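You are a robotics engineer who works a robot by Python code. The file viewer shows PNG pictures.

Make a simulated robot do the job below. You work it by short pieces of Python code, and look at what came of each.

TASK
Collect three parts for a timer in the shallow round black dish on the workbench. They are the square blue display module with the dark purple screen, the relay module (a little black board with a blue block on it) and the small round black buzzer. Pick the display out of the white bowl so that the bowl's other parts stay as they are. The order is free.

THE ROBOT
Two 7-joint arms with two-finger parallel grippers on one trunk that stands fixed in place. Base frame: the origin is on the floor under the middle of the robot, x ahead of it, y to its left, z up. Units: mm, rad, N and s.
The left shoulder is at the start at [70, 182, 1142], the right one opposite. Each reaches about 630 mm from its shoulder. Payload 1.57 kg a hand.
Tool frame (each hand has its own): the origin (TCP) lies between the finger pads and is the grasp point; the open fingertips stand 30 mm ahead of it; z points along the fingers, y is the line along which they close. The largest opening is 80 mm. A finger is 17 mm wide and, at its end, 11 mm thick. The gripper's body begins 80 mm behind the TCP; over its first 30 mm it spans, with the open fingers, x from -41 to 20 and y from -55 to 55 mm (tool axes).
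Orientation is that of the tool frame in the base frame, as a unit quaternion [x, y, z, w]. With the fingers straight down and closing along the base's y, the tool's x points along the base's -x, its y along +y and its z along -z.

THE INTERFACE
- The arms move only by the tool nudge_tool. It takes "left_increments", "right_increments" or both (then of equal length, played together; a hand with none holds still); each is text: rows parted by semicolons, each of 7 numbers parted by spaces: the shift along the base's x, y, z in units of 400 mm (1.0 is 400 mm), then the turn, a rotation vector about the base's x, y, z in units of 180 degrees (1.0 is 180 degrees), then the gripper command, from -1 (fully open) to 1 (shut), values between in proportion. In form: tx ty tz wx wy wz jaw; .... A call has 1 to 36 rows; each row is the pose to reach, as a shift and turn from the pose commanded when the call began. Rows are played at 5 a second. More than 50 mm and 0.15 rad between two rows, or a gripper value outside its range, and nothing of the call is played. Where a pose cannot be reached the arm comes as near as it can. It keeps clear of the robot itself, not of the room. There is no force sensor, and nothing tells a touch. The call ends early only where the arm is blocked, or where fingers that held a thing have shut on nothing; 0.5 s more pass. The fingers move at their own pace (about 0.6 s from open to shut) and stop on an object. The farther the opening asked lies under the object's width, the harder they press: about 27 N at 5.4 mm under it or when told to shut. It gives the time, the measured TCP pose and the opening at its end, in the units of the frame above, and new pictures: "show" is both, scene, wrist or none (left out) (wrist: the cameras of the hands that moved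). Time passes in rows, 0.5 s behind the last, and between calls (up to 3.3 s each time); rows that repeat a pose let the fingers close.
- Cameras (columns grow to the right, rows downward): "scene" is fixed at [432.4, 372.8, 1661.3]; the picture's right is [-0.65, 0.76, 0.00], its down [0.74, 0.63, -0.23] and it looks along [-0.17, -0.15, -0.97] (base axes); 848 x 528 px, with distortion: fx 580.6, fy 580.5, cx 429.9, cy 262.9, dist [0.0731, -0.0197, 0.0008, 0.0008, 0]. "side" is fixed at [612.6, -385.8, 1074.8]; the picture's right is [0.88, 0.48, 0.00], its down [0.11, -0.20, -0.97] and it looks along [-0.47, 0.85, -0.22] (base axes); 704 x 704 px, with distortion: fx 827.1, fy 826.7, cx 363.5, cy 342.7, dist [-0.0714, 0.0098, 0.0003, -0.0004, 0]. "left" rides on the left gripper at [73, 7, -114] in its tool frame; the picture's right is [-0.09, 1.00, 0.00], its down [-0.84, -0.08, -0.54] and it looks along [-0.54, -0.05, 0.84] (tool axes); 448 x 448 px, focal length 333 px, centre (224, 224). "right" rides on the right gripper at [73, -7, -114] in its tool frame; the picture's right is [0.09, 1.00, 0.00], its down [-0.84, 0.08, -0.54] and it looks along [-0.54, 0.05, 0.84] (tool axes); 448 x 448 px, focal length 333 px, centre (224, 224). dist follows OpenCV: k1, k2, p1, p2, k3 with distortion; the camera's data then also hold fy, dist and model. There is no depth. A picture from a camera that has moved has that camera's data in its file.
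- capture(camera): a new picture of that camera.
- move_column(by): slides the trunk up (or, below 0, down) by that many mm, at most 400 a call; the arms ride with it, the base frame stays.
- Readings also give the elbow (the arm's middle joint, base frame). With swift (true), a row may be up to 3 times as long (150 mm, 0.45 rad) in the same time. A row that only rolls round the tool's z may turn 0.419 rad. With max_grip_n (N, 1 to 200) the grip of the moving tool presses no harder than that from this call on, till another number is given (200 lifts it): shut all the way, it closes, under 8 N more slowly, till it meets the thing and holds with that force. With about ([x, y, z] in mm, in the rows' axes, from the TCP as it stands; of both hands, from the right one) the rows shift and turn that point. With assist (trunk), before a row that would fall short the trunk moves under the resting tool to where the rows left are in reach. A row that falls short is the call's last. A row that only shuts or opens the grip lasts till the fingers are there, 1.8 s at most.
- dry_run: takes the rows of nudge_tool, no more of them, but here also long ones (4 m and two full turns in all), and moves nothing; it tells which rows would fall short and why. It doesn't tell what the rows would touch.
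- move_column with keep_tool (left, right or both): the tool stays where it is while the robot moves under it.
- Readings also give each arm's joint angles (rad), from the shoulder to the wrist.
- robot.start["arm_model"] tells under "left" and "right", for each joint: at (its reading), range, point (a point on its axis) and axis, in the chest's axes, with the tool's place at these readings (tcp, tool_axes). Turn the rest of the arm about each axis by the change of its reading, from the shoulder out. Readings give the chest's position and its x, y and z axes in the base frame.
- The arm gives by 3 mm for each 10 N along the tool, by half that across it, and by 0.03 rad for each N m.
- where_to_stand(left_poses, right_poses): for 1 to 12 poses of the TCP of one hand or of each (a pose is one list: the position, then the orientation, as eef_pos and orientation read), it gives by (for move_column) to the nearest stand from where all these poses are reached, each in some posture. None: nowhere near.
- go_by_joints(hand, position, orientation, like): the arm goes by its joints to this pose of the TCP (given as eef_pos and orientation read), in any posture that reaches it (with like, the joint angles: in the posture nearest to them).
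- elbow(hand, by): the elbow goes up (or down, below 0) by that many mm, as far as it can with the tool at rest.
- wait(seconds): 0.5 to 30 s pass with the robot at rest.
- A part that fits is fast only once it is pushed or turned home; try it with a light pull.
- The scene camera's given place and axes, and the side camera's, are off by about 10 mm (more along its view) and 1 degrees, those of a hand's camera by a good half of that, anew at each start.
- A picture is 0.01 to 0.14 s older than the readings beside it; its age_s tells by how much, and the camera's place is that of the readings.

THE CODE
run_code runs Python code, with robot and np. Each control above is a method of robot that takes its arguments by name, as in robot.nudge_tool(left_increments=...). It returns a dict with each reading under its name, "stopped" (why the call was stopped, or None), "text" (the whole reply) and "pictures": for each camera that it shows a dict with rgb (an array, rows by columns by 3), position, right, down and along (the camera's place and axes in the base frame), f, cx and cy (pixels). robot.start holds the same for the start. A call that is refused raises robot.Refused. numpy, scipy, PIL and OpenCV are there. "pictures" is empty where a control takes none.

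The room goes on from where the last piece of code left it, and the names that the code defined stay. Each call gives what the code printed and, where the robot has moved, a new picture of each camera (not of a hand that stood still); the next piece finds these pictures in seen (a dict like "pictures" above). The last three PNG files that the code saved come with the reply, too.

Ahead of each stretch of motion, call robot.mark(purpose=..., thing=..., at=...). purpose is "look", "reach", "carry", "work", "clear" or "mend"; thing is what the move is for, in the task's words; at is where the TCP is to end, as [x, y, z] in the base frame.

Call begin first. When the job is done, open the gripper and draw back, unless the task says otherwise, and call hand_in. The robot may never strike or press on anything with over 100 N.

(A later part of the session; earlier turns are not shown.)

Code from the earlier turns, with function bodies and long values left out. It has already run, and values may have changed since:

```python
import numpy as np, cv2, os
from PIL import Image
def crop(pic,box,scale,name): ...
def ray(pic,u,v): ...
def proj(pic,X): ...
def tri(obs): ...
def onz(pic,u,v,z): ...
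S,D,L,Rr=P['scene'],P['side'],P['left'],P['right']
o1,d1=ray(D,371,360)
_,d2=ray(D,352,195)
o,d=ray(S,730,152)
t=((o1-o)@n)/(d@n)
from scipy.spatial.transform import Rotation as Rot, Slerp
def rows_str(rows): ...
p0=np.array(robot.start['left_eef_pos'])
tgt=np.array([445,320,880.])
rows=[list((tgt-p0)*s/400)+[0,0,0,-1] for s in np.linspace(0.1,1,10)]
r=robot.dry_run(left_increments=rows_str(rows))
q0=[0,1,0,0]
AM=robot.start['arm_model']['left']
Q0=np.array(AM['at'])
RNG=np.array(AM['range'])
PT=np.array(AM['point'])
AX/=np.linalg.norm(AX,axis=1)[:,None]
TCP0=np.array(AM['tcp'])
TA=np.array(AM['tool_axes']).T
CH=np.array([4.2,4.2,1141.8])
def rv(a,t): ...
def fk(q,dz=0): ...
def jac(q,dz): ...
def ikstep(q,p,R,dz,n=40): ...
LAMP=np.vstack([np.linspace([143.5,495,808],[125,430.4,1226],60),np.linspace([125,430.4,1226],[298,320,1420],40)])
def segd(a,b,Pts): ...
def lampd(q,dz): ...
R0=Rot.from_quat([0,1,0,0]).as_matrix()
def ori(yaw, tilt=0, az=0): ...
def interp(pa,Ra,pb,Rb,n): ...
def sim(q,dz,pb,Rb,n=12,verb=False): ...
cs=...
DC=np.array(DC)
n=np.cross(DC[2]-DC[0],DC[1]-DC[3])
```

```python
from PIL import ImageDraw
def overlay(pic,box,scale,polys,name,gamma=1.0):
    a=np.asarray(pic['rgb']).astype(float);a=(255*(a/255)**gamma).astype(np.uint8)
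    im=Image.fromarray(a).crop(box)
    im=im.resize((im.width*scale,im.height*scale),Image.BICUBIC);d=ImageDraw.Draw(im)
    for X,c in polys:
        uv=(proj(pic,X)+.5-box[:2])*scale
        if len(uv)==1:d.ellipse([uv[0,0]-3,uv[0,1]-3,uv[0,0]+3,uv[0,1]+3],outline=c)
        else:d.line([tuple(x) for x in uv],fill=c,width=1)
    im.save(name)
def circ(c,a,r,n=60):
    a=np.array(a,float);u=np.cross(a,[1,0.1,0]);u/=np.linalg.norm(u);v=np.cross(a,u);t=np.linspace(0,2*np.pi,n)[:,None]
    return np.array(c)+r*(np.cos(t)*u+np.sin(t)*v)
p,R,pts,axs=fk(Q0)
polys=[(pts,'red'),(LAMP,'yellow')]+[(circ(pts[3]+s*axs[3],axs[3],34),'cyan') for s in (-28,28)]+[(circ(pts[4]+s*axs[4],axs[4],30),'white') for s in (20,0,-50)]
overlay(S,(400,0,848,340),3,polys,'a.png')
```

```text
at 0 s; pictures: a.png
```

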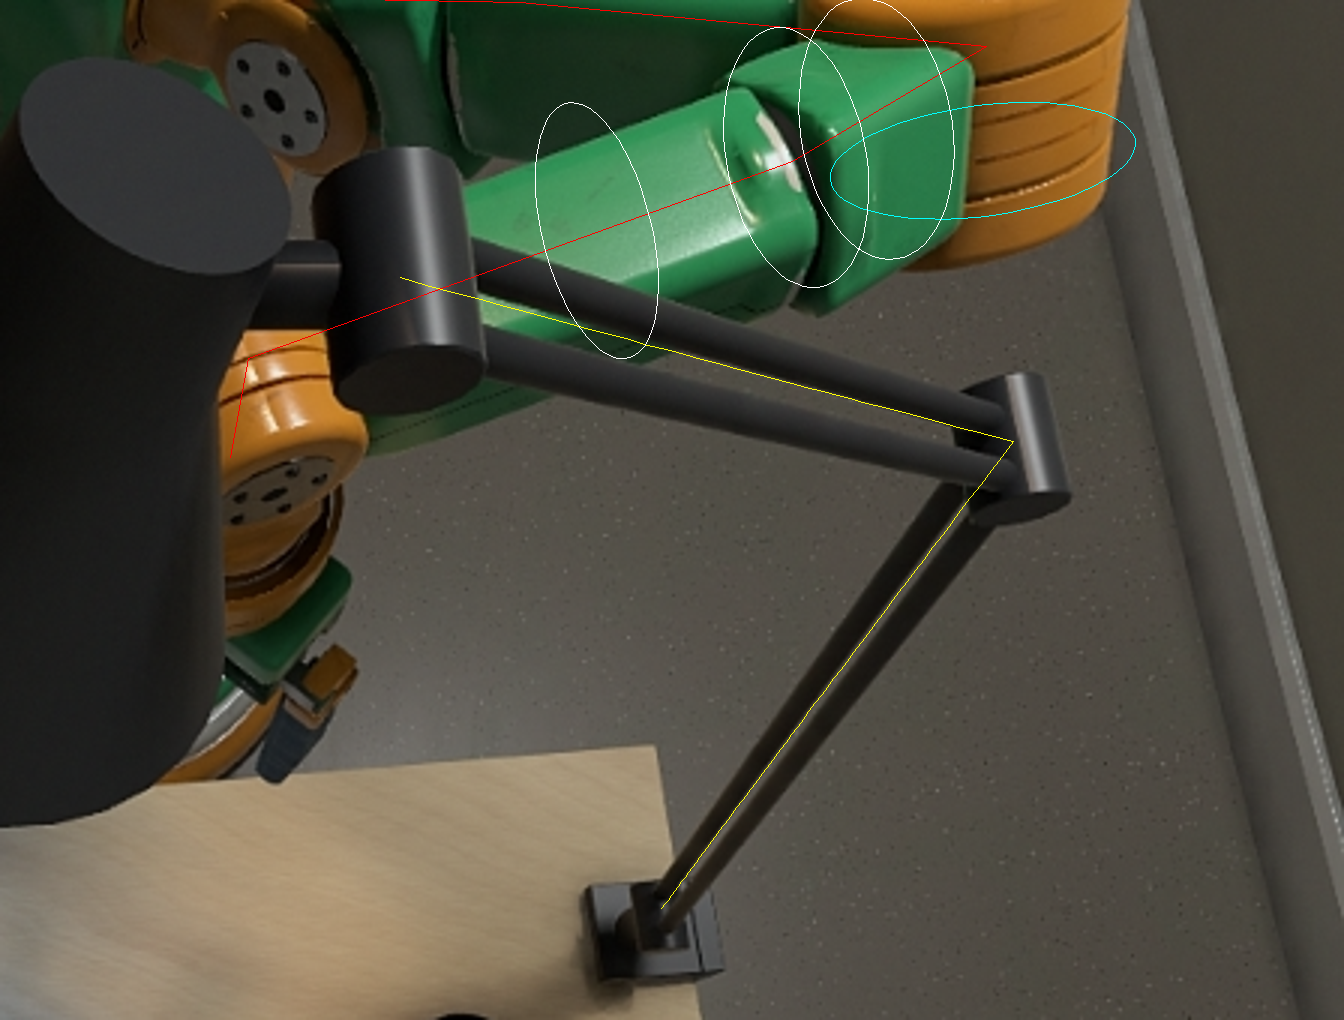

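```python
def tcp_for(tip,R): return np.array(tip,float)-30*R[:,2]
for dz in (-150,-180,-210,-240):
    print('dz',dz)
    q=Q0.copy()
    Rd=ori(7.5,8,7.5)
    q=sim(q,dz,tcp_for([445,326,825],Rd),Rd)
    q=sim(q,dz,tcp_for([452,327,772],Rd),Rd,4)
    q=sim(q,dz,tcp_for([445,326,825],Rd),Rd,4)
    Rs=ori(50,8,50)
    q=sim(q,dz,tcp_for([263,478,825],Rs),Rs)
    q=sim(q,dz,tcp_for([263,478,765],Rs),Rs,4)
    Rl=ori(41,22,41)
    q=sim(q,dz,tcp_for([263,478,815],Rs),Rs,4)
    q=sim(q,dz,tcp_for([425,470,805],Rl),Rl)
    q=sim(q,dz,tcp_for([437,482,763],Rl),Rl,4)
    q=sim(q,dz,tcp_for([263,478,805],Rl),Rl)
    q=sim(q,dz,tcp_for([263,478,765],Rl),Rl,4)
    Rb=ori(30,0,0)
    q=sim(q,dz,tcp_for([398,165,805],Rb),Rb)
    q=sim(q,dz,tcp_for([398,165,760],Rb),Rb,4)
    q=sim(q,dz,tcp_for([263,478,805],Rb),ori(50))
```

```text
dz -150
 -> [441. 325. 855.] [-0.82  2.43  0.46  1.19 -0.87  1.2  -2.93] err 0.0 0.0 elbow [ 212.  319. 1095.] lamp [ 81. 103. 186.]
 -> [448. 326. 802.] [-0.98  2.43  0.47  1.18 -0.88  1.05 -2.93] err 0.0 0.0 elbow [ 226.  319. 1072.] lamp [141. 193. 265.]
 -> [441. 325. 855.] [-0.82  2.43  0.46  1.19 -0.87  1.2  -2.93] err 0.0 0.0 elbow [ 212.  319. 1095.] lamp [140. 190. 263.]
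 -> [260. 475. 855.] [ 0.35  2.1  -0.61  1.6  -1.15  1.26 -2.52] err 0.0 0.0 elbow [  55.  379. 1092.] lamp [70. 30. 86.]
 -> [260. 475. 795.] [ 0.33  2.01 -0.76  1.66 -1.25  1.06 -2.46] err 0.0 0.0 elbow [  62.  389. 1072.] lamp [90. 30. 87.]
 -> [260. 475. 845.] [ 0.35  2.09 -0.64  1.62 -1.17  1.23 -2.51] err 0.0 0.0 elbow [  55.  381. 1089.] lamp [93. 30. 86.]
 -> [417. 463. 833.] [-0.68  2.14  0.26  1.26 -1.23  0.97 -2.45] err 0.0 0.0 elbow [ 165.  366. 1074.] lamp [66. 32. 96.]
 -> [429. 475. 791.] [-0.94  2.16  0.34  1.1  -1.16  0.85 -2.53] err 0.0 0.0 elbow [ 187.  362. 1050.] lamp [ 84. 117. 209.]
 -> [255. 471. 833.] [ 0.51  2.29 -0.95  1.99 -1.34  0.76 -2.48] err 0.0 0.0 elbow [  20.  361. 1112.] lamp [65. 44. 77.]
 -> [255. 471. 793.] [ 0.43  2.21 -1.04  2.   -1.5   0.63 -2.34] err 0.0 0.0 elbow [  34.  371. 1101.] lamp [115.  50.  78.]
 -> [398. 165. 835.] [-1.04  2.55  1.01  1.56 -1.12  1.35 -1.83] err 0.0 0.0 elbow [ 243.  291. 1079.] lamp [ 69.  61. 106.]
 -> [398. 165. 790.] [-1.12  2.55  0.93  1.6  -1.18  1.21 -1.8 ] err 3.1 3.1 elbow [ 249.  292. 1064.] lamp [192. 260. 389.]
 -> [263. 478. 835.] [-0.5   1.49  0.84  1.37 -1.72  1.89 -2.55] err 0.0 0.0 elbow [ 84. 404. 984.] lamp [66. 23. 87.]
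dz -180
 -> [441. 325. 855.] [-0.78  2.46  0.47  1.12 -0.83  1.3  -2.97] err 0.0 0.0 elbow [ 210.  314. 1074.] lamp [ 87. 107. 189.]
 -> [448. 326. 802.] [-0.91  2.44  0.46  1.15 -0.86  1.14 -2.95] err 0.0 0.0 elbow [ 221.  317. 1054.] lamp [146. 193. 265.]
 -> [441. 325. 855.] [-0.78  2.46  0.47  1.12 -0.83  1.3  -2.97] err 0.0 0.0 elbow [ 210.  314. 1074.] lamp [146. 191. 263.]
 -> [260. 475. 855.] [ 0.38  2.1  -0.51  1.54 -1.16  1.4  -2.53] err 0.0 0.0 elbow [  53.  379. 1063.] lamp [77. 32. 86.]
 -> [260. 475. 795.] [ 0.41  2.02 -0.7   1.64 -1.25  1.2  -2.47] err 0.0 0.0 elbow [  54.  387. 1045.] lamp [102.  32.  87.]
 -> [260. 475. 845.] [ 0.4   2.08 -0.54  1.56 -1.18  1.38 -2.52] err 0.0 0.0 elbow [  52.  381. 1059.] lamp [105.  32.  86.]
 -> [417. 463. 833.] [-0.61  2.16  0.26  1.22 -1.19  1.06 -2.5 ] err 0.0 0.0 elbow [ 162.  362. 1054.] lamp [72. 35. 96.]
 -> [429. 475. 791.] [-0.84  2.17  0.33  1.1  -1.14  0.94 -2.56] err 0.0 0.0 elbow [ 182.  361. 1033.] lamp [ 88. 116. 209.]
 -> [255. 471. 833.] [ 0.62  2.29 -0.88  1.95 -1.3   0.95 -2.53] err 0.0 0.0 elbow [   7.  360. 1077.] lamp [71. 47. 77.]
 -> [255. 471. 793.] [ 0.58  2.23 -1.    1.99 -1.43  0.8  -2.43] err 0.0 0.0 elbow [  16.  368. 1068.] lamp [137.  51.  78.]
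 -> [398. 165. 835.] [-1.01  2.54  1.08  1.51 -1.1   1.47 -1.85] err 0.0 0.0 elbow [ 239.  291. 1056.] lamp [ 76.  65. 106.]
 -> [398. 165. 790.] [-1.1   2.53  1.03  1.57 -1.18  1.34 -1.81] err 0.0 0.0 elbow [ 246.  294. 1038.] lamp [194. 258. 389.]
 -> [263. 478. 835.] [-0.56  1.56  0.98  1.32 -1.69  1.97 -2.56] err 0.0 0.0 elbow [ 91. 403. 969.] lamp [71. 26. 87.]
dz -210
 -> [441. 325. 855.] [-0.77  2.47  0.57  1.01 -0.87  1.44 -2.98] err 0.0 0.0 elbow [ 210.  310. 1047.] lamp [ 93. 111. 193.]
 -> [448. 326. 802.] [-0.87  2.43  0.55  1.1  -0.9   1.27 -2.94] err 0.0 0.0 elbow [ 217.  317. 1029.] lamp [152. 193. 265.]
 -> [441. 325. 855.] [-0.77  2.47  0.57  1.01 -0.87  1.44 -2.98] err 0.0 0.0 elbow [ 210.  310. 1047.] lamp [152. 193. 263.]
 -> [260. 475. 855.] [ 0.47  1.96 -0.3   1.46 -1.33  1.69 -2.5 ] err 0.0 0.0 elbow [  56.  389. 1010.] lamp [80. 30. 86.]
 -> [260. 475. 795.] [ 0.64  1.93 -0.65  1.6  -1.37  1.47 -2.45] err 0.0 0.0 elbow [ 48. 393. 995.] lamp [105.  30.  87.]
 -> [260. 475. 845.] [ 0.54  1.93 -0.36  1.49 -1.36  1.68 -2.49] err 0.0 0.0 elbow [  55.  392. 1002.] lamp [103.  30.  86.]
 -> [417. 463. 833.] [-0.6   2.15  0.38  1.15 -1.24  1.2  -2.53] err 0.0 0.0 elbow [ 160.  362. 1026.] lamp [76. 33. 96.]
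 -> [429. 475. 791.] [-0.79  2.15  0.42  1.06 -1.2   1.07 -2.57] err 0.0 0.0 elbow [ 177.  362. 1008.] lamp [ 93. 115. 209.]
 -> [255. 471. 833.] [ 0.82  2.2  -0.8   1.9  -1.36  1.23 -2.53] err 0.0 0.0 elbow [  -2.  371. 1022.] lamp [75. 46. 77.]
 -> [255. 471. 793.] [ 0.83  2.18 -0.96  1.96 -1.45  1.08 -2.47] err 0.0 0.0 elbow [-1.000e+00  3.740e+02  1.015e+03] lamp [158.  50.  78.]
 -> [398. 165. 835.] [-1.01  2.54  1.21  1.44 -1.12  1.61 -1.85] err 0.0 0.0 elbow [ 239.  290. 1028.] lamp [ 78.  65. 106.]
 -> [398. 165. 790.] [-1.1   2.51  1.16  1.53 -1.19  1.48 -1.81] err 0.0 0.0 elbow [ 244.  296. 1010.] lamp [198. 259. 389.]
 -> [263. 478. 835.] [-0.05  1.68  0.44  1.24 -1.59  1.98 -2.58] err 0.0 0.0 elbow [ 94. 401. 965.] lamp [75. 28. 87.]
dz -240
 -> [441. 325. 855.] [-0.84  2.46  0.84  0.86 -1.04  1.63 -2.98] err 0.0 0.0 elbow [ 216.  309. 1011.] lamp [ 98. 116. 196.]
 -> [448. 326. 802.] [-0.92  2.39  0.82  1.02 -1.07  1.46 -2.92] err 0.0 0.0 elbow [217. 322. 993.] lamp [157. 195. 265.]
 -> [441. 325. 855.] [-0.84  2.46  0.84  0.86 -1.04  1.63 -2.98] err 0.0 0.0 elbow [ 216.  309. 1011.] lamp [159. 195. 263.]
 -> [260. 475. 855.] [ 0.32  1.8   0.17  1.35 -1.54  1.98 -2.51] err 0.0 0.0 elbow [ 76. 396. 960.] lamp [79. 33. 86.]
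 -> [260. 475. 795.] [ 0.83  1.81 -0.56  1.54 -1.5   1.74 -2.45] err 0.0 0.0 elbow [ 55. 399. 944.] lamp [89. 33. 87.]
 -> [260. 475. 845.] [ 0.42  1.78  0.04  1.39 -1.54  1.96 -2.5 ] err 0.0 0.0 elbow [ 73. 398. 954.] lamp [90. 33. 87.]
 -> [417. 463. 833.] [-0.59  2.18  0.47  1.06 -1.23  1.31 -2.58] err 0.0 0.0 elbow [ 163.  357. 1002.] lamp [81. 36. 96.]
 -> [429. 475. 791.] [-0.76  2.17  0.49  1.   -1.21  1.18 -2.61] err 0.0 0.0 elbow [177. 359. 984.] lamp [101. 118. 209.]
 -> [255. 471. 833.] [-1.09  1.34  1.81  1.82 -1.77  1.99 -2.54] err 0.0 0.0 elbow [ 44. 402. 894.] lamp [80. 47. 77.]
 -> [255. 471. 793.] [-1.13  1.23  1.68  1.92 -1.79  1.81 -2.52] err 0.0 0.0 elbow [ 23. 398. 882.] lamp [119.  49.  78.]
 -> [398. 165. 835.] [-1.13  2.42  1.53  1.52 -1.25  1.83 -1.78] err 26.0 26.0 elbow [234. 312. 978.] lamp [ 80.  63. 106.]
 -> [398. 165. 790.] [-1.13  2.51  1.34  1.48 -1.22  1.64 -1.8 ] err 0.0 0.0 elbow [245. 296. 978.] lamp [182. 245. 372.]
 -> [263. 478. 835.] [-0.09  1.82  0.42  1.14 -1.47  1.98 -2.62] err 0.0 0.0 elbow [ 98. 394. 964.] lamp [79. 33. 87.]
at 0 s; pictures: none, as the robot has not moved
```

```python
def family(q,dz,p,R,step=0.06,N=80):
    q,ep,er=ikstep(q,p,R,dz,200)
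    if ep>0.5:return []
    out=[q]
    for sg in (1,-1):
        qq=q.copy();prev=None;lst=[]
        for _ in range(N):
            J=jac(qq,dz)[2];n=np.linalg.svd(J)[2][-1]
            if prev is None:n=n*np.sign(n[0])*sg
            elif n@prev<0:n=-n
            prev=n;qn=qq+step*n
            if (qn<RNG[:,0]+.03).any() or (qn>RNG[:,1]-.03).any():break
            qq,ep,er=ikstep(qn,p,R,dz);lst.append(qq)
        out=out+lst if sg==1 else lst[::-1]+out
    return out
dz=-170
Rs=ori(50,8,50)
for q in family(np.array([0.35,2.1,-0.61,1.6,-1.15,1.26,-2.52]),dz,tcp_for([263,478,815],Rs),Rs)[::5]:
    print(q.round(2),fk(q,dz)[2][3].round(),lampd(q,dz))
print('normal branch')
for dz in (-100,-150):
  Rd=ori(7.5,8,7.5)
  F=family(np.array([1.5,0.8,-1.5,1.1,-1.5,1.5,-2.]),dz,tcp_for([445,326,825],Rd),Rd)
  print(dz,len(F))
  rng=np.random.default_rng(0);k=0
  for _ in range(150):
    q=rng.uniform(RNG[:,0],RNG[:,1]);q,ep,er=ikstep(q,tcp_for([445,326,825],Rd),Rd,dz,120)
    if ep<.5 and er<.01 and k<12:print(q.round(2),fk(q,dz)[2][3].round());k+=1
```

```text
[-0.12  2.51 -0.78  1.58 -0.42  0.9  -2.97] [ 108.  325. 1137.] [112.  70.  87.]
[-0.01  2.42 -0.72  1.58 -0.62  0.97 -2.82] [  91.  339. 1127.] [108.  58.  87.]
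[ 0.1   2.32 -0.66  1.58 -0.82  1.06 -2.7 ] [  75.  353. 1112.] [107.  47.  87.]
[ 0.23  2.21 -0.61  1.58 -1.    1.18 -2.6 ] [  62.  367. 1093.] [107.  38.  87.]
[ 0.38  2.09 -0.58  1.58 -1.17  1.32 -2.52] [  53.  380. 1070.] [107.  31.  87.]
[ 0.56  1.97 -0.59  1.58 -1.32  1.46 -2.47] [  49.  390. 1045.] [107.  27.  87.]
[ 0.76  1.87 -0.65  1.58 -1.44  1.59 -2.45] [  49.  397. 1022.] [104.  25.  87.]
[ 0.99  1.8  -0.78  1.58 -1.53  1.69 -2.44] [  51.  401. 1005.] [101.  25.  87.]
[ 1.22  1.76 -0.94  1.58 -1.59  1.76 -2.44] [ 54. 402. 993.] [98. 25. 87.]
[ 1.45  1.74 -1.11  1.58 -1.64  1.81 -2.44] [ 57. 403. 984.] [97. 26. 87.]
[ 1.68  1.72 -1.3   1.58 -1.68  1.85 -2.44] [ 60. 404. 977.] [95. 26. 87.]
[ 1.91  1.72 -1.49  1.58 -1.71  1.89 -2.45] [ 62. 404. 971.] [94. 27. 87.]
[ 2.14  1.72 -1.68  1.58 -1.75  1.92 -2.45] [ 65. 404. 965.] [93. 28. 87.]
[ 2.36  1.72 -1.86  1.58 -1.78  1.96 -2.46] [ 68. 404. 959.] [91. 29. 87.]
normal branch
-100 50
[ 1.65  0.98 -1.61  1.25 -1.59  1.49 -2.74] [ 212.  353. 1053.]
[ 1.29  0.92 -0.98  1.25  1.24 -1.72  0.36] [ 217.  347. 1013.]
[ 1.11  0.8  -0.6   1.25  0.98 -1.88  0.28] [224. 333. 987.]
[ 1.21 -0.05  0.84  1.25 -0.83 -1.96 -0.72] [282. 190. 980.]
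[ 1.2   0.87 -0.8   1.25  1.13 -1.79  0.33] [ 220.  342. 1001.]
[ 1.29  0.92 -1.    1.25  1.24 -1.71  0.36] [ 217.  347. 1014.]
[ 1.53  0.97 -1.4   1.25 -1.69  1.56 -2.75] [ 213.  353. 1040.]
[ 1.92  0.94 -2.06  1.25  1.78 -1.32  0.38] [ 212.  349. 1082.]
[ 1.39 -0.17  1.17  1.25 -1.16 -1.77 -0.84] [ 289.  169. 1012.]
[ 1.23  0.89 -0.88  1.25  1.17 -1.76  0.34] [ 218.  344. 1006.]
[ 1.41 -0.17  1.2   1.25  1.95  1.75  2.29] [ 289.  167. 1015.]
[ 1.38  0.95 -1.15  1.25 -1.81  1.65 -2.76] [ 215.  350. 1024.]
-150 42
[ 1.41  0.87 -0.91  1.19  1.2  -1.89  0.32] [227. 339. 981.]
[ 1.42 -0.08  0.94  1.19 -1.05 -1.98 -0.78] [291. 186. 973.]
[ 1.32  0.81 -0.72  1.19  1.07 -1.97  0.28] [232. 333. 970.]
[ 1.45  0.89 -0.99  1.19  1.25 -1.86  0.34] [225. 342. 987.]
[ 1.99  0.92 -1.95  1.19  1.77 -1.5   0.36] [ 211.  346. 1045.]
[ 1.54  0.91 -1.15  1.19 -1.79  1.79 -2.79] [222. 345. 997.]
[-0.88  2.36  0.63  1.19  2.13 -1.27  0.27] [ 210.  329. 1083.]
[-0.97  2.29  0.84  1.19  1.98 -1.36  0.31] [ 210.  337. 1069.]
[-0.98  2.29  0.85  1.19 -1.17  1.36 -2.83] [ 210.  338. 1068.]
[ 2.18  0.85 -2.31  1.19  1.99 -1.36  0.31] [ 210.  337. 1069.]
at 0 s; pictures: none, as the robot has not moved
```

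```python
def jpath(qa,qb,dz,verb=True,n=20):
    mn=np.array([999.]*3);out=[]
    for s in np.linspace(0,1,n+1):
        q=qa+(qb-qa)*s;p,R,pts,_=fk(q,dz);mn=np.minimum(mn,lampd(q,dz));out.append(p+30*R[:,2])
        if verb and round(s*n)%2==0:print('   ',(p+30*R[:,2]).round(),R[:,2].round(2),pts[3].round(),lampd(q,dz))
    return mn,np.array(out)
for dz in (-90,-130):
    print('dz',dz)
    Rd=ori(7.5,4,7.5)
    F=family(np.array([1.38,0.95,-1.15,1.25,-1.81,1.65,-2.76]),dz,tcp_for([445,326,830],Rd),Rd)
    for q in F[::8]:print(q.round(2),fk(q,dz)[2][3].round(),jpath(Q0,q,dz,False)[0])
    q=F[3];jpath(Q0,q,dz)
    q=sim(q,dz,tcp_for([452,327,772],Rd),Rd,4)
    q=sim(q,dz,tcp_for([445,326,825],Rd),Rd,4)
    Rs=ori(50,4,50)
    q=sim(q,dz,tcp_for([263,478,815],Rs),Rs)
    q=sim(q,dz,tcp_for([263,478,765],Rs),Rs,4)
    Rl=ori(41,19,41)
    q=sim(q,dz,tcp_for([263,478,815],Rs),Rs,4)
    q=sim(q,dz,tcp_for([425,470,805],Rl),Rl)
    q=sim(q,dz,tcp_for([437,482,763],Rl),Rl,4)
    q=sim(q,dz,tcp_for([263,478,805],Rl),Rl)
    q=sim(q,dz,tcp_for([263,478,765],Rl),Rl,4)
    Rb=ori(30,0,0)
    q=sim(q,dz,tcp_for([398,165,805],Rb),Rb)
    q=sim(q,dz,tcp_for([398,165,760],Rb),Rb,4)
    q=sim(q,dz,tcp_for([263,478,805],Rb),ori(50))
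```

```text
dz -90
[ 1.14  0.7  -0.54  1.08 -2.28  1.94 -2.97] [239. 316. 997.] [ 60.  36. 122.]
[ 1.27  0.8  -0.87  1.08 -2.02  1.81 -2.88] [ 233.  330. 1017.] [ 58.  35. 125.]
[ 1.43  0.87 -1.22  1.08 -1.79  1.68 -2.83] [ 228.  338. 1039.] [ 57.  33. 128.]
[ 1.62  0.89 -1.58  1.08 -1.58  1.55 -2.82] [ 226.  340. 1060.] [ 56.  32. 130.]
[ 1.81  0.87 -1.94  1.08 -1.36  1.42 -2.83] [ 226.  337. 1082.] [ 56.  31. 134.]
[ 1.98  0.8  -2.3   1.08 -1.13  1.28 -2.88] [ 229.  329. 1104.] [ 56.  33. 139.]
    [262. 277. 953.] [ 0.01  0.   -1.  ] [  77.  360. 1184.] [ 78.  90. 175.]
    [287. 307. 956.] [ 0.12 -0.04 -0.99] [  70.  378. 1156.] [ 75.  68. 152.]
    [307. 336. 952.] [ 0.2  -0.07 -0.98] [  69.  391. 1127.] [ 72.  49. 134.]
    [324. 360. 939.] [ 0.25 -0.1  -0.96] [  75.  399. 1097.] [ 68.  38. 124.]
    [340. 377. 920.] [ 0.27 -0.12 -0.95] [  88.  403. 1068.] [ 64.  36. 125.]
    [356. 384. 897.] [ 0.27 -0.14 -0.95] [ 106.  401. 1043.] [ 62.  48. 135.]
    [374. 383. 873.] [ 0.25 -0.15 -0.96] [ 129.  394. 1023.] [ 59.  70. 154.]
    [392. 375. 852.] [ 0.21 -0.15 -0.97] [ 156.  383. 1008.] [ 70. 100. 178.]
    [410. 360. 837.] [ 0.16 -0.12 -0.98] [ 183.  366. 1000.] [ 93. 135. 207.]
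    [428. 343. 829.] [ 0.11 -0.07 -0.99] [211. 346. 999.] [123. 172. 238.]
    [445. 326. 830.] [ 0.07  0.01 -1.  ] [ 236.  322. 1004.] [157. 211. 270.]
 -> [450. 327. 802.] [ 1.07  0.7  -0.68  0.98 -2.21  1.71 -2.97] err 0.0 0.0 elbow [235. 315. 983.] lamp [158. 211. 272.]
 -> [443. 326. 855.] [ 1.17  0.74 -0.66  1.08 -2.18  1.88 -2.93] err 0.0 0.0 elbow [ 235.  322. 1002.] lamp [157. 210. 270.]
 -> [262. 476. 845.] [ 0.32  1.9  -0.69  1.53 -1.27  1.19 -2.51] err 0.0 0.0 elbow [  70.  396. 1111.] lamp [61. 16. 86.]
 -> [262. 476. 795.] [ 0.27  1.79 -0.76  1.51 -1.35  1.06 -2.48] err 0.0 0.0 elbow [  79.  401. 1088.] lamp [64. 17. 87.]
 -> [262. 476. 845.] [ 0.32  1.9  -0.69  1.53 -1.27  1.19 -2.51] err 0.0 0.0 elbow [  70.  396. 1111.] lamp [66. 16. 86.]
 -> [418. 464. 833.] [ 0.84  1.03 -0.42  1.15 -2.28  1.56 -2.61] err 0.0 0.0 elbow [175. 367. 988.] lamp [62. 19. 96.]
 -> [430. 476. 791.] [ 0.87  0.93 -0.46  0.9  -2.34  1.39 -2.72] err 0.0 0.0 elbow [191. 354. 979.] lamp [ 94. 125. 211.]
 -> [256. 472. 833.] [ 0.28  2.17 -0.98  1.93 -1.41  0.57 -2.4 ] err 0.0 0.0 elbow [  54.  375. 1159.] lamp [59. 33. 76.]
 -> [256. 472. 793.] [ 0.17  2.05 -1.    1.89 -1.61  0.47 -2.23] err 0.0 0.0 elbow [  69.  387. 1138.] lamp [73. 37. 77.]
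 -> [398. 165. 835.] [-1.03  2.52  0.78  1.71 -1.15  1.1  -1.81] err 21.9 21.9 elbow [ 240.  298. 1136.] lamp [ 56.  43. 105.]
 -> [398. 165. 790.] [-1.11  2.53  0.72  1.73 -1.22  0.98 -1.77] err 31.6 31.6 elbow [ 246.  298. 1121.] lamp [176. 248. 365.]
 -> [263. 478. 835.] [-0.38  1.37  0.59  1.4  -1.79  1.74 -2.55] err 0.0 0.0 elbow [  78.  401. 1016.] lamp [56. 20. 87.]
dz -130
[ 1.34  0.74 -0.73  1.04 -2.13  1.97 -2.93] [242. 321. 989.] [ 65.  39. 123.]
[ 1.48  0.82 -1.07  1.04 -1.87  1.84 -2.87] [ 235.  331. 1009.] [ 63.  37. 126.]
[ 1.66  0.86 -1.43  1.04 -1.65  1.71 -2.84] [ 230.  336. 1029.] [ 63.  36. 129.]
[ 1.84  0.86 -1.79  1.04 -1.43  1.58 -2.85] [ 227.  335. 1050.] [ 63.  36. 133.]
[ 2.01  0.81 -2.15  1.04 -1.2   1.45 -2.88] [ 226.  329. 1072.] [ 62.  37. 139.]
[ 2.15  0.72 -2.49  1.04 -0.95  1.32 -2.95] [ 227.  318. 1092.] [ 62.  39. 144.]
    [262. 277. 913.] [ 0.01  0.   -1.  ] [  77.  360. 1144.] [ 84.  98. 181.]
    [285. 306. 917.] [ 0.11 -0.05 -0.99] [  68.  377. 1117.] [ 82.  73. 155.]
    [302. 334. 913.] [ 0.19 -0.09 -0.98] [  66.  391. 1087.] [ 80.  54. 136.]
    [318. 356. 901.] [ 0.24 -0.13 -0.96] [  72.  399. 1058.] [ 76.  41. 125.]
    [334. 370. 883.] [ 0.26 -0.17 -0.95] [  86.  403. 1031.] [ 71.  38. 125.]
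    [351. 375. 863.] [ 0.26 -0.19 -0.95] [ 105.  401. 1008.] [ 68.  49. 136.]
    [369. 372. 843.] [ 0.23 -0.21 -0.95] [130. 395. 991.] [ 64.  72. 155.]
    [389. 362. 828.] [ 0.19 -0.2  -0.96] [158. 384. 981.] [ 74. 102. 181.]
    [409. 350. 819.] [ 0.14 -0.16 -0.98] [187. 368. 979.] [ 96. 137. 210.]
    [427. 337. 820.] [ 0.1  -0.1  -0.99] [215. 349. 984.] [126. 174. 240.]
    [445. 326. 830.] [ 0.07  0.01 -1.  ] [239. 326. 996.] [158. 210. 270.]
 -> [450. 327. 802.] [ 1.24  0.77 -0.87  1.   -2.05  1.75 -2.92] err 0.0 0.0 elbow [237. 324. 971.] lamp [158. 210. 272.]
 -> [443. 326. 855.] [ 1.37  0.78 -0.85  1.04 -2.03  1.91 -2.9 ] err 0.0 0.0 elbow [238. 326. 994.] lamp [157. 210. 270.]
 -> [262. 476. 845.] [ 0.82  1.78 -0.81  1.51 -1.47  1.55 -2.48] err 0.0 0.0 elbow [  60.  401. 1044.] lamp [63. 18. 86.]
 -> [262. 476. 795.] [ 0.77  1.77 -0.99  1.53 -1.46  1.32 -2.47] err 0.0 0.0 elbow [  63.  402. 1039.] lamp [84. 18. 87.]
 -> [262. 476. 845.] [ 0.82  1.78 -0.81  1.51 -1.47  1.55 -2.48] err 0.0 0.0 elbow [  60.  401. 1044.] lamp [87. 18. 86.]
 -> [418. 464. 833.] [ 1.09  1.12 -0.69  1.15 -2.13  1.6  -2.58] err 0.0 0.0 elbow [175. 375. 978.] lamp [63. 21. 96.]
 -> [430. 476. 791.] [ 1.05  1.04 -0.72  0.96 -2.16  1.44 -2.66] err 0.0 0.0 elbow [188. 365. 966.] lamp [ 90. 121. 211.]
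 -> [256. 472. 833.] [ 0.7   2.13 -1.02  1.93 -1.46  0.95 -2.45] err 0.0 0.0 elbow [  17.  380. 1095.] lamp [64. 34. 76.]
 -> [256. 472. 793.] [ 0.66  2.06 -1.14  1.93 -1.59  0.81 -2.37] err 0.0 0.0 elbow [  28.  387. 1084.] lamp [111.  39.  77.]
 -> [398. 165. 835.] [ 1.29  0.6  -0.99  1.57 -1.82  1.98 -1.76] err 0.0 0.0 elbow [259. 292. 971.] lamp [ 66.  50. 105.]
 -> [398. 165. 790.] [ 1.17  0.62 -1.04  1.59 -1.9   1.86 -1.78] err 0.0 0.0 elbow [251. 295. 950.] lamp [200. 270. 389.]
 -> [263. 478. 835.] [ 0.91  1.68 -0.85  1.39 -1.51  1.65 -2.54] err 0.0 0.0 elbow [  75.  403. 1029.] lamp [63. 17. 87.]
at 0 s; pictures: none, as the robot has not moved
```

```python
robot.mark(purpose='reach',thing='display module',at=[262,277,893])
r=robot.move_column(by=-180);print(r['text'])
```

```text
time: 2.6
left_eef_pos: [262.7, 275.1, 893.9]
left_orientation: [-0.001, 1.0, -0.001, 0.0]
left_grip_width: 79.9
left_joint angles: [0.129, 2.189, 0.202, 2.065, -0.874, 1.552, -2.628]
left_elbow: [74.6, 356.9, 1091.9]
right_eef_pos: [329.5, 7.0, 910.3]
right_orientation: [-0.001, 1.0, 0.0, -0.002]
right_grip_width: 80.0
right_joint angles: [1.871, 0.042, -1.21, 1.349, -1.335, 1.99, -1.73]
right_elbow: [275.9, -169.7, 1034.9]
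trunk travel left (down, up): [-600.0, 340.0]
chest position: [2.6, 1.3, 962.6]
chest axes: [[1.0, 0.0, -0.0022], [0.0, 1.0, -0.0016], [0.0022, 0.0016, 1.0]]
at 3 s; pictures: scene, right, left, side
```

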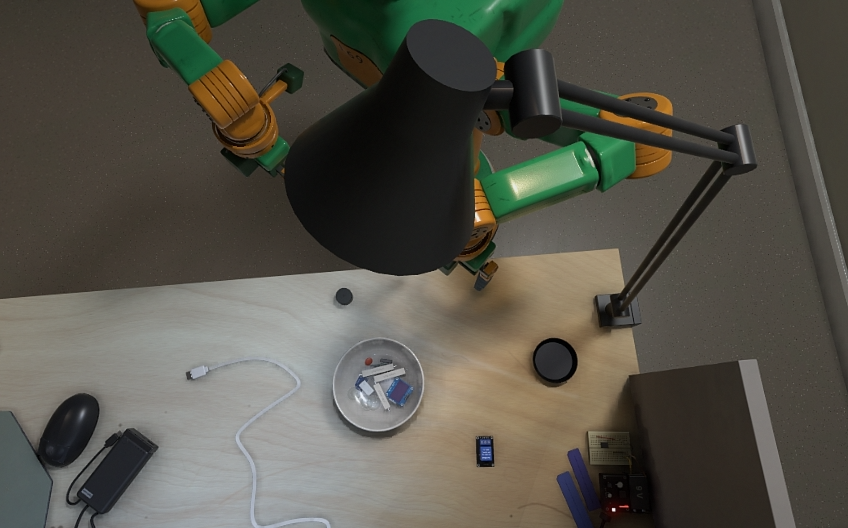

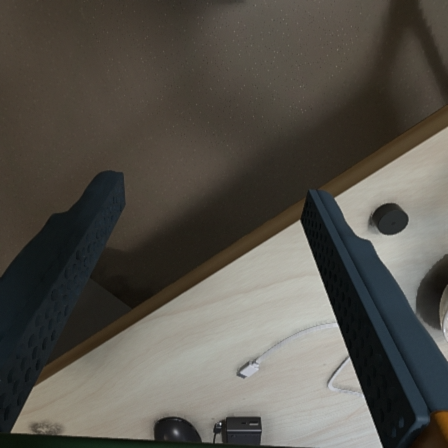

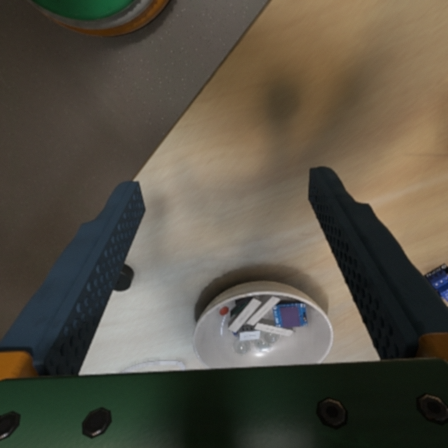

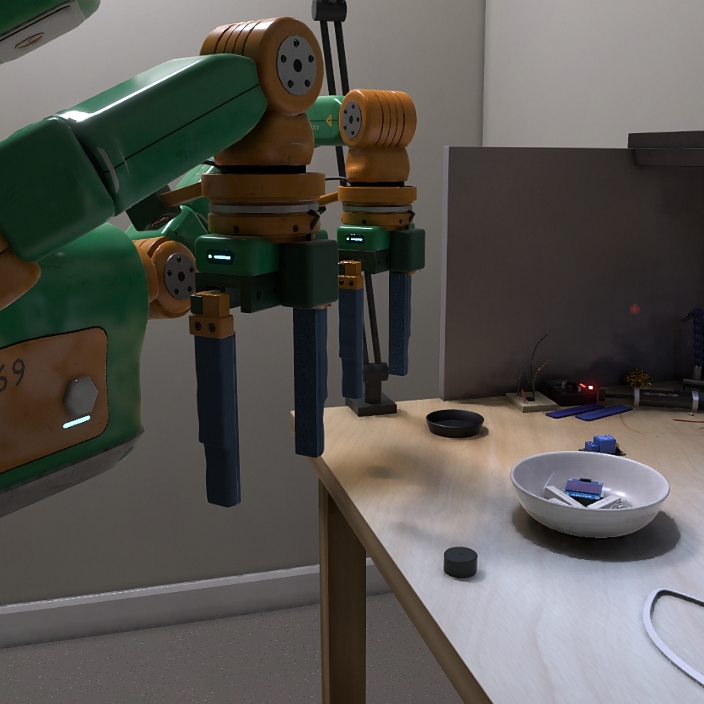

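```python
P1=dict(seen);r1=r
overlay(P1['left'],(205,285,325,365),9,[],'a.png',0.7)
overlay(P1['side'],(180,340,430,520),5,[],'b.png',0.6)
overlay(P1['side'],(555,470,615,512),18,[],'c.png',0.45)
```

```text
at 3 s; pictures: a.png, b.png, c.png
```

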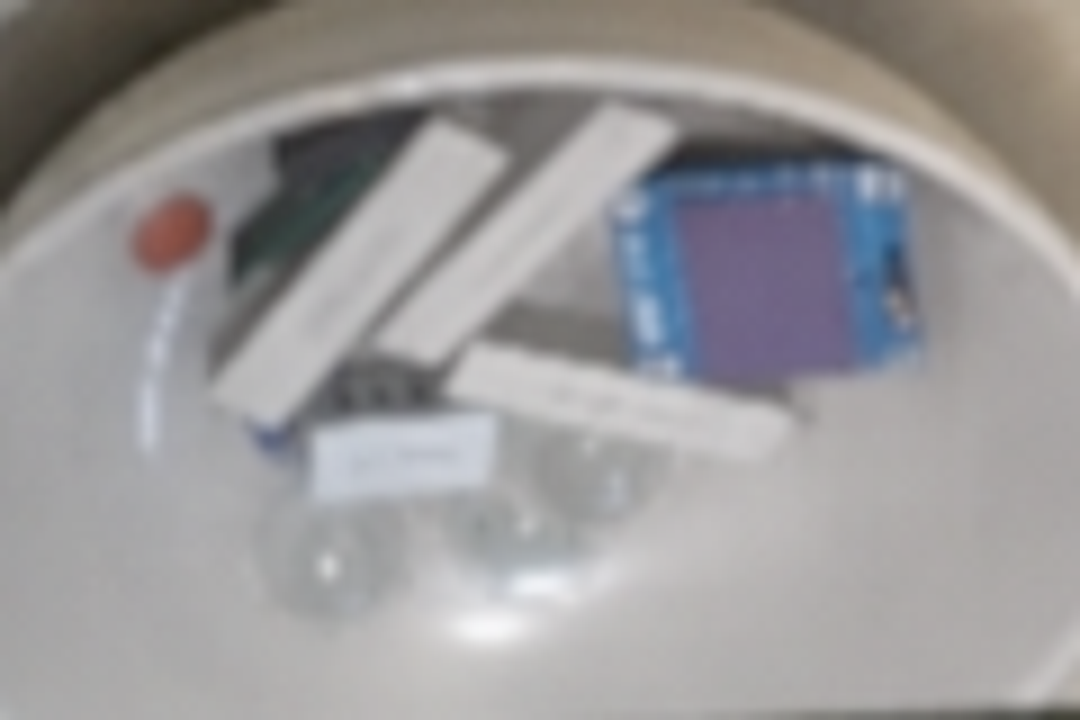

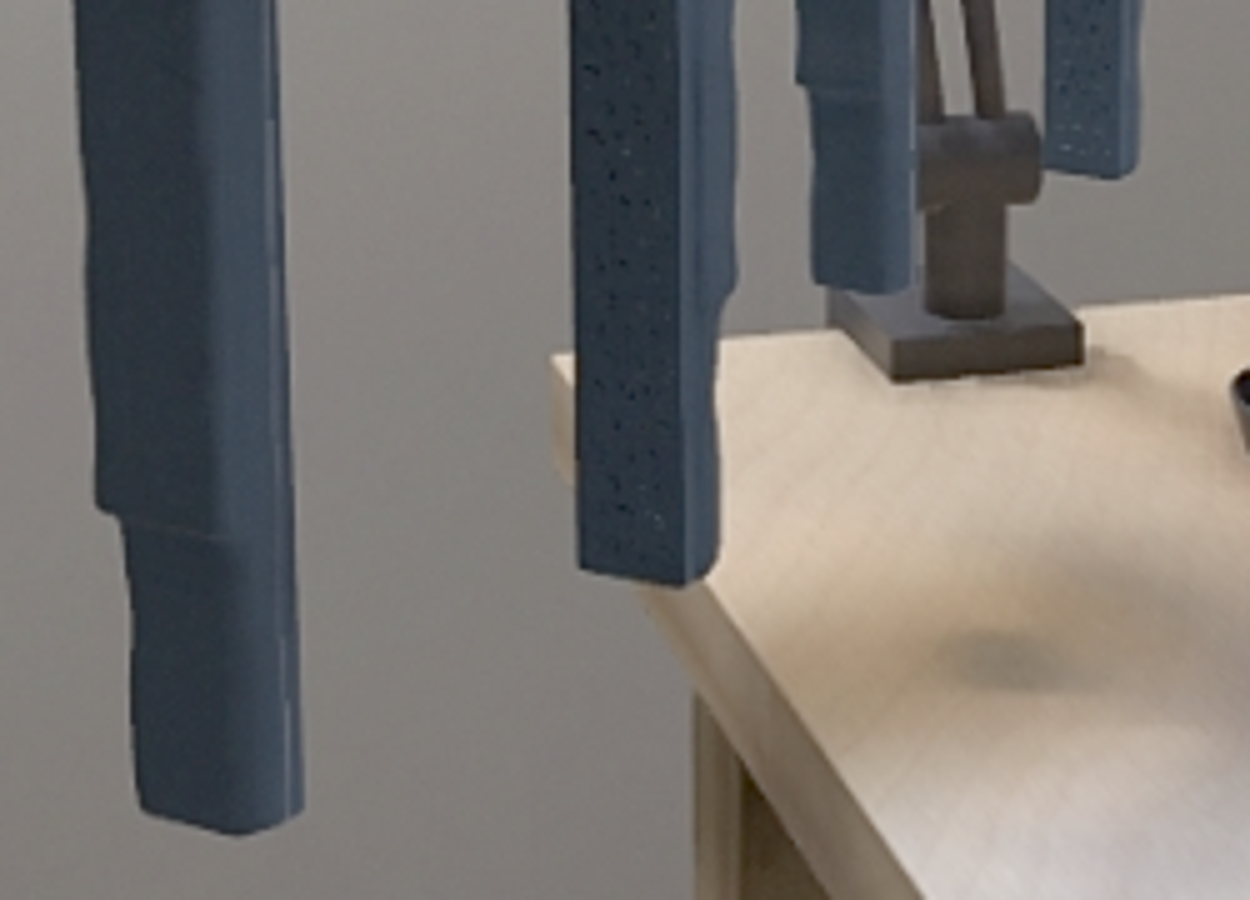

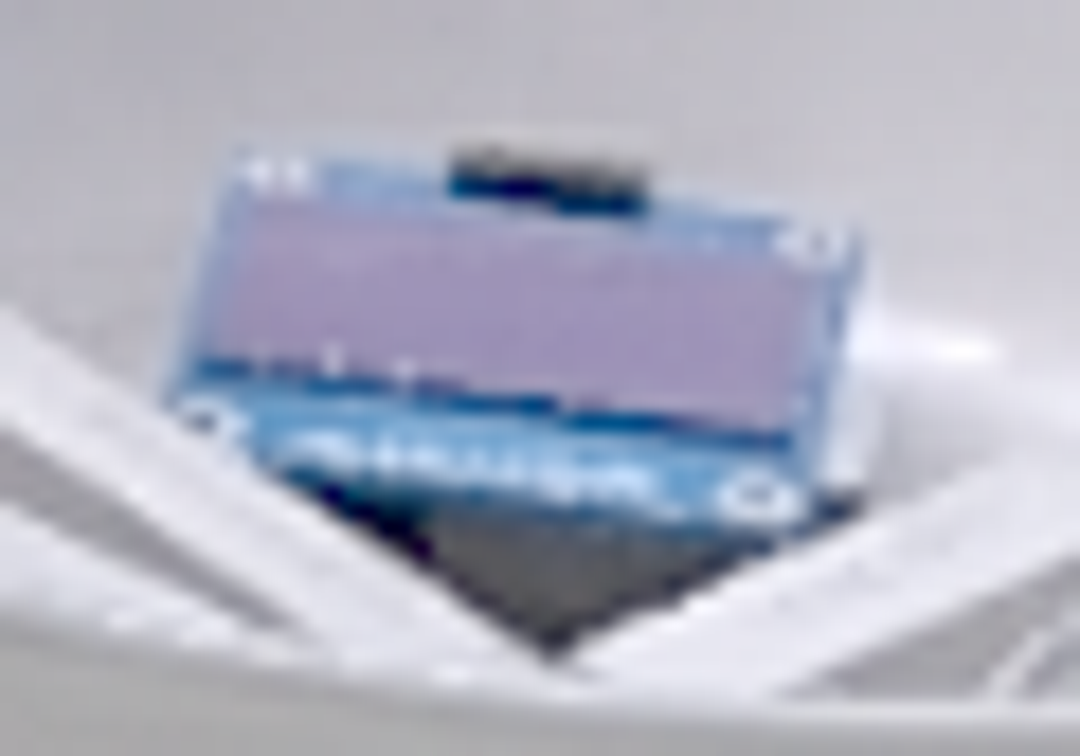

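```python
ST={'r':r1}
def cur():
    r=ST['r'];return np.array(r['left_eef_pos'],float),Rot.from_quat(r['left_orientation']).as_matrix()
def curq(): return np.array(ST['r']['left_joint angles']),ST['r']['chest position'][2]-1142.8
def jaw(w): return float(np.clip(1-2*w/80,-1,1))
def ease(n,a=0.3):
    t=np.linspace(0,1,2001);v=np.minimum(1,np.minimum(t,1-t)/a);v=np.sin(v*np.pi/2);s=np.cumsum(v);s=(s-s[0])/(s[-1]-s[0])
    return np.interp(np.linspace(0,1,n+1)[1:],t,s)
def mkrows(poses,ws,base=None):
    p0,Rc=base or cur()
    return [list((p-p0)/400)+list(Rot.from_matrix(R@Rc.T).as_rotvec()/np.pi)+[jaw(w)] for (p,R),w in zip(poses,ws)]
def line(pb,Rb,n,base=None):
    pa,Ra=base or cur();w=Rot.from_matrix(Rb@Ra.T).as_rotvec()
    return [(pa+(np.array(pb)-pa)*s,Rot.from_rotvec(w*s).as_matrix()@Ra) for s in ease(n)]
def simposes(poses,verb=False):
    q,dz=curq();mn=np.array([999.]*3)
    for p,R in poses:
        q,ep,er=ikstep(q,p,R,dz);mn=np.minimum(mn,lampd(q,dz))
        if verb:print(p.round(),q.round(2),round(ep,1),lampd(q,dz))
    print('end',q.round(2),round(ep,1),'lamp',mn);return q
Rd=ori(97.5,8,90)
poses=line(tcp_for([453,320,828],Rd),Rd,17)
simposes(poses,True)
rows=mkrows(poses,np.linspace(80,42,17))
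print(robot.dry_run(left_increments=rows_str(rows+mkrows([(tcp_for([453,328,772],Rd),Rd)],[42])))['text'])
```

```text
[265. 276. 893.] [ 0.1   2.2   0.21  2.05 -0.87  1.54 -2.62] 0.0 [ 91. 107. 190.]
[271. 277. 892.] [ 0.07  2.22  0.21  2.03 -0.87  1.51 -2.58] 0.0 [ 91. 109. 195.]
[281. 279. 890.] [ 0.02  2.25  0.21  1.99 -0.87  1.48 -2.52] 0.0 [ 92. 113. 203.]
[294. 282. 888.] [-0.04  2.29  0.21  1.95 -0.87  1.44 -2.44] 0.0 [ 93. 119. 215.]
[308. 285. 885.] [-0.11  2.34  0.22  1.89 -0.86  1.39 -2.35] 0.0 [ 96. 126. 228.]
[322. 288. 883.] [-0.18  2.38  0.22  1.82 -0.84  1.36 -2.26] 0.0 [100. 136. 242.]
[336. 291. 880.] [-0.25  2.43  0.22  1.75 -0.82  1.33 -2.17] 0.0 [106. 146. 258.]
[351. 294. 877.] [-0.32  2.47  0.22  1.68 -0.8   1.3  -2.09] 0.0 [115. 158. 273.]
[365. 297. 874.] [-0.39  2.52  0.23  1.59 -0.77  1.29 -2.  ] 0.0 [124. 170. 286.]
[379. 300. 872.] [-0.48  2.53  0.27  1.5  -0.78  1.31 -1.89] 0.0 [132. 180. 298.]
[394. 303. 869.] [-0.56  2.54  0.33  1.4  -0.8   1.33 -1.78] 0.0 [141. 190. 309.]
[408. 306. 866.] [-0.67  2.54  0.41  1.28 -0.84  1.38 -1.66] 0.0 [150. 201. 321.]
[422. 309. 864.] [-0.78  2.54  0.53  1.15 -0.9   1.45 -1.55] 0.0 [162. 212. 332.]
[435. 312. 861.] [-0.9   2.54  0.67  1.01 -1.    1.52 -1.46] 0.0 [175. 222. 343.]
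[444. 314. 859.] [-1.02  2.54  0.87  0.88 -1.13  1.61 -1.39] 0.0 [189. 232. 352.]
[451. 315. 858.] [-1.12  2.54  1.07  0.79 -1.29  1.69 -1.35] 1.0 [200. 238. 356.]
[453. 316. 858.] [-1.12  2.54  1.07  0.79 -1.28  1.68 -1.33] 3.2 [200. 238. 356.]
end [-1.12  2.54  1.07  0.79 -1.28  1.68 -1.33] 3.2 lamp [ 91. 107. 190.]
every row is in reach
at 3 s; pictures: scene, side
```

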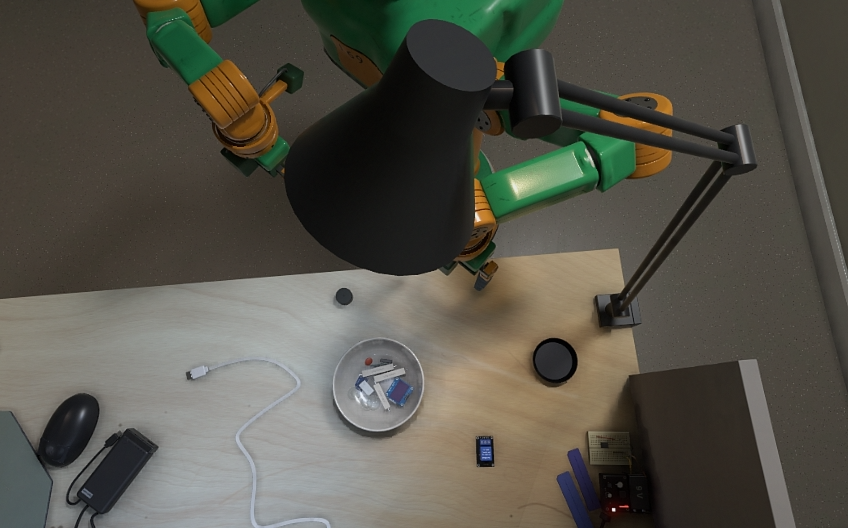

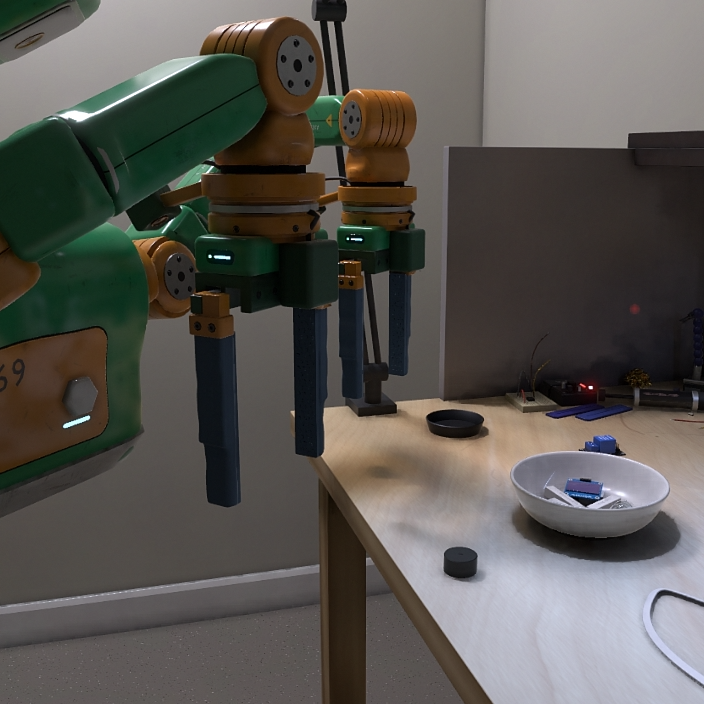

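```python
LOG=[]
def play(poses,ws,base=None,**kw):
    r=robot.nudge_tool(left_increments=rows_str(mkrows(poses,ws,base)),**kw);ST['r']=r;ST['cmd']=poses[-1]
    p,R=cur();q,dz=curq()
    print('stopped',r['stopped'],'pos',p,'err',(p-poses[-1][0]).round(1),'rot err',np.degrees(Rot.from_matrix(R@poses[-1][1].T).as_rotvec()).round(2),'tip',(p+30*R[:,2]).round(1),'w',r['left_grip_width'])
    print('  q',q,'dz',round(dz,1),'elbow',r['left_elbow'],'lamp',lampd(q,dz))
    return r
poses=line(tcp_for([449,320,826],Rd),Rd,17)
robot.mark(purpose='reach',thing='display module',at=[453,324,802])
r2=play(poses,np.linspace(80,42,17))
```

```text
stopped None pos [448.5 314.  854.5] err [-0.5 -1.8 -1.2] rot err [ 0.21 -0.04  0.14] tip [448.5 318.3 824.8] w 41.1
  q [-1.049  2.552  0.906  0.845 -1.166  1.625 -1.323] dz -181.0 elbow [244.9, 290.2, 1048.1] lamp [193. 235. 354.]
at 7 s; pictures: scene, left, side
```

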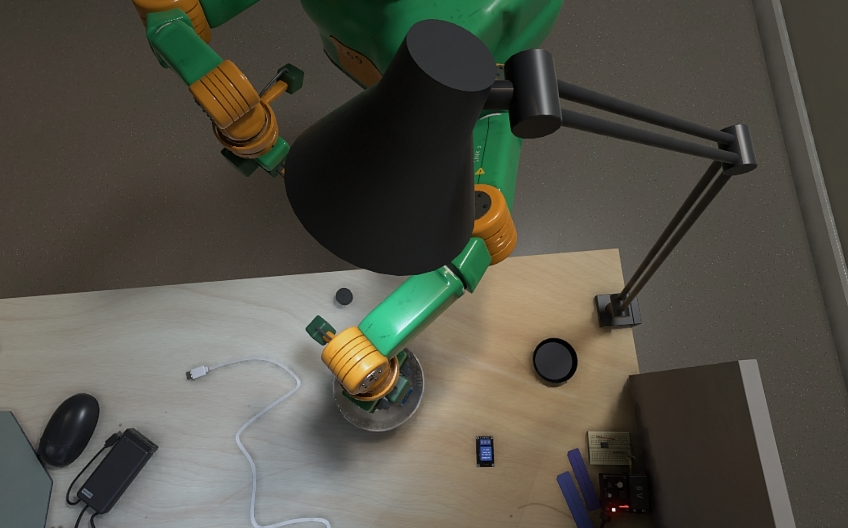

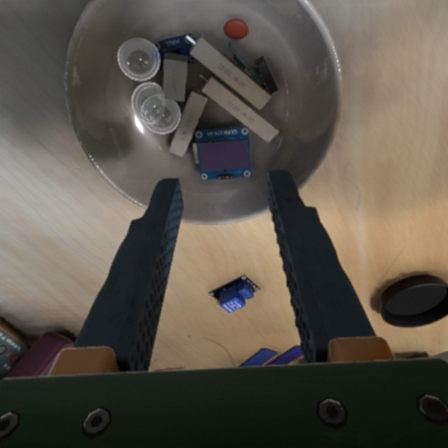

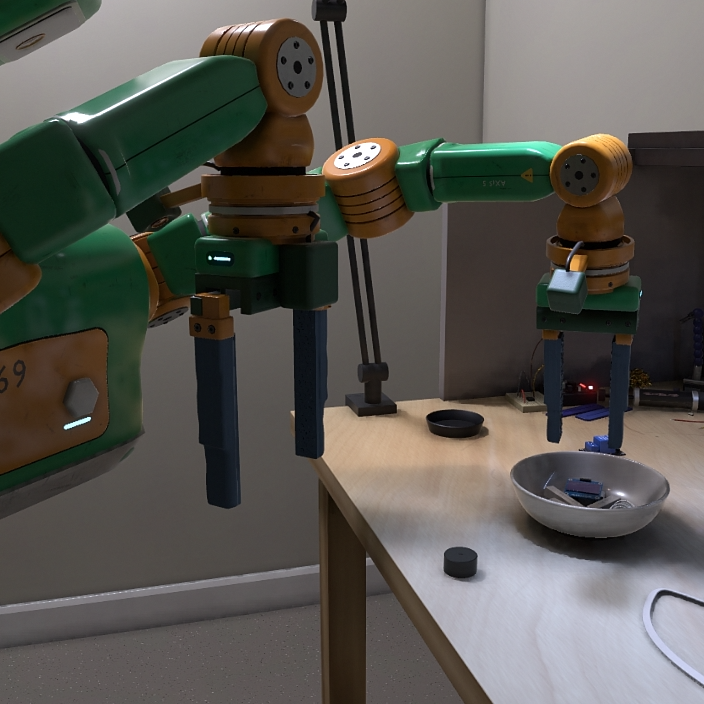

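```python
P2=dict(seen)
overlay(P2['left'],(150,70,310,200),8,[],'a.png',0.6)
overlay(P2['side'],(530,420,640,520),10,[],'b.png',0.55)
overlay(P2['left'],(195,260,275,325),12,[],'c.png',0.6)
```

```text
at 7 s; pictures: a.png, b.png, c.png
```

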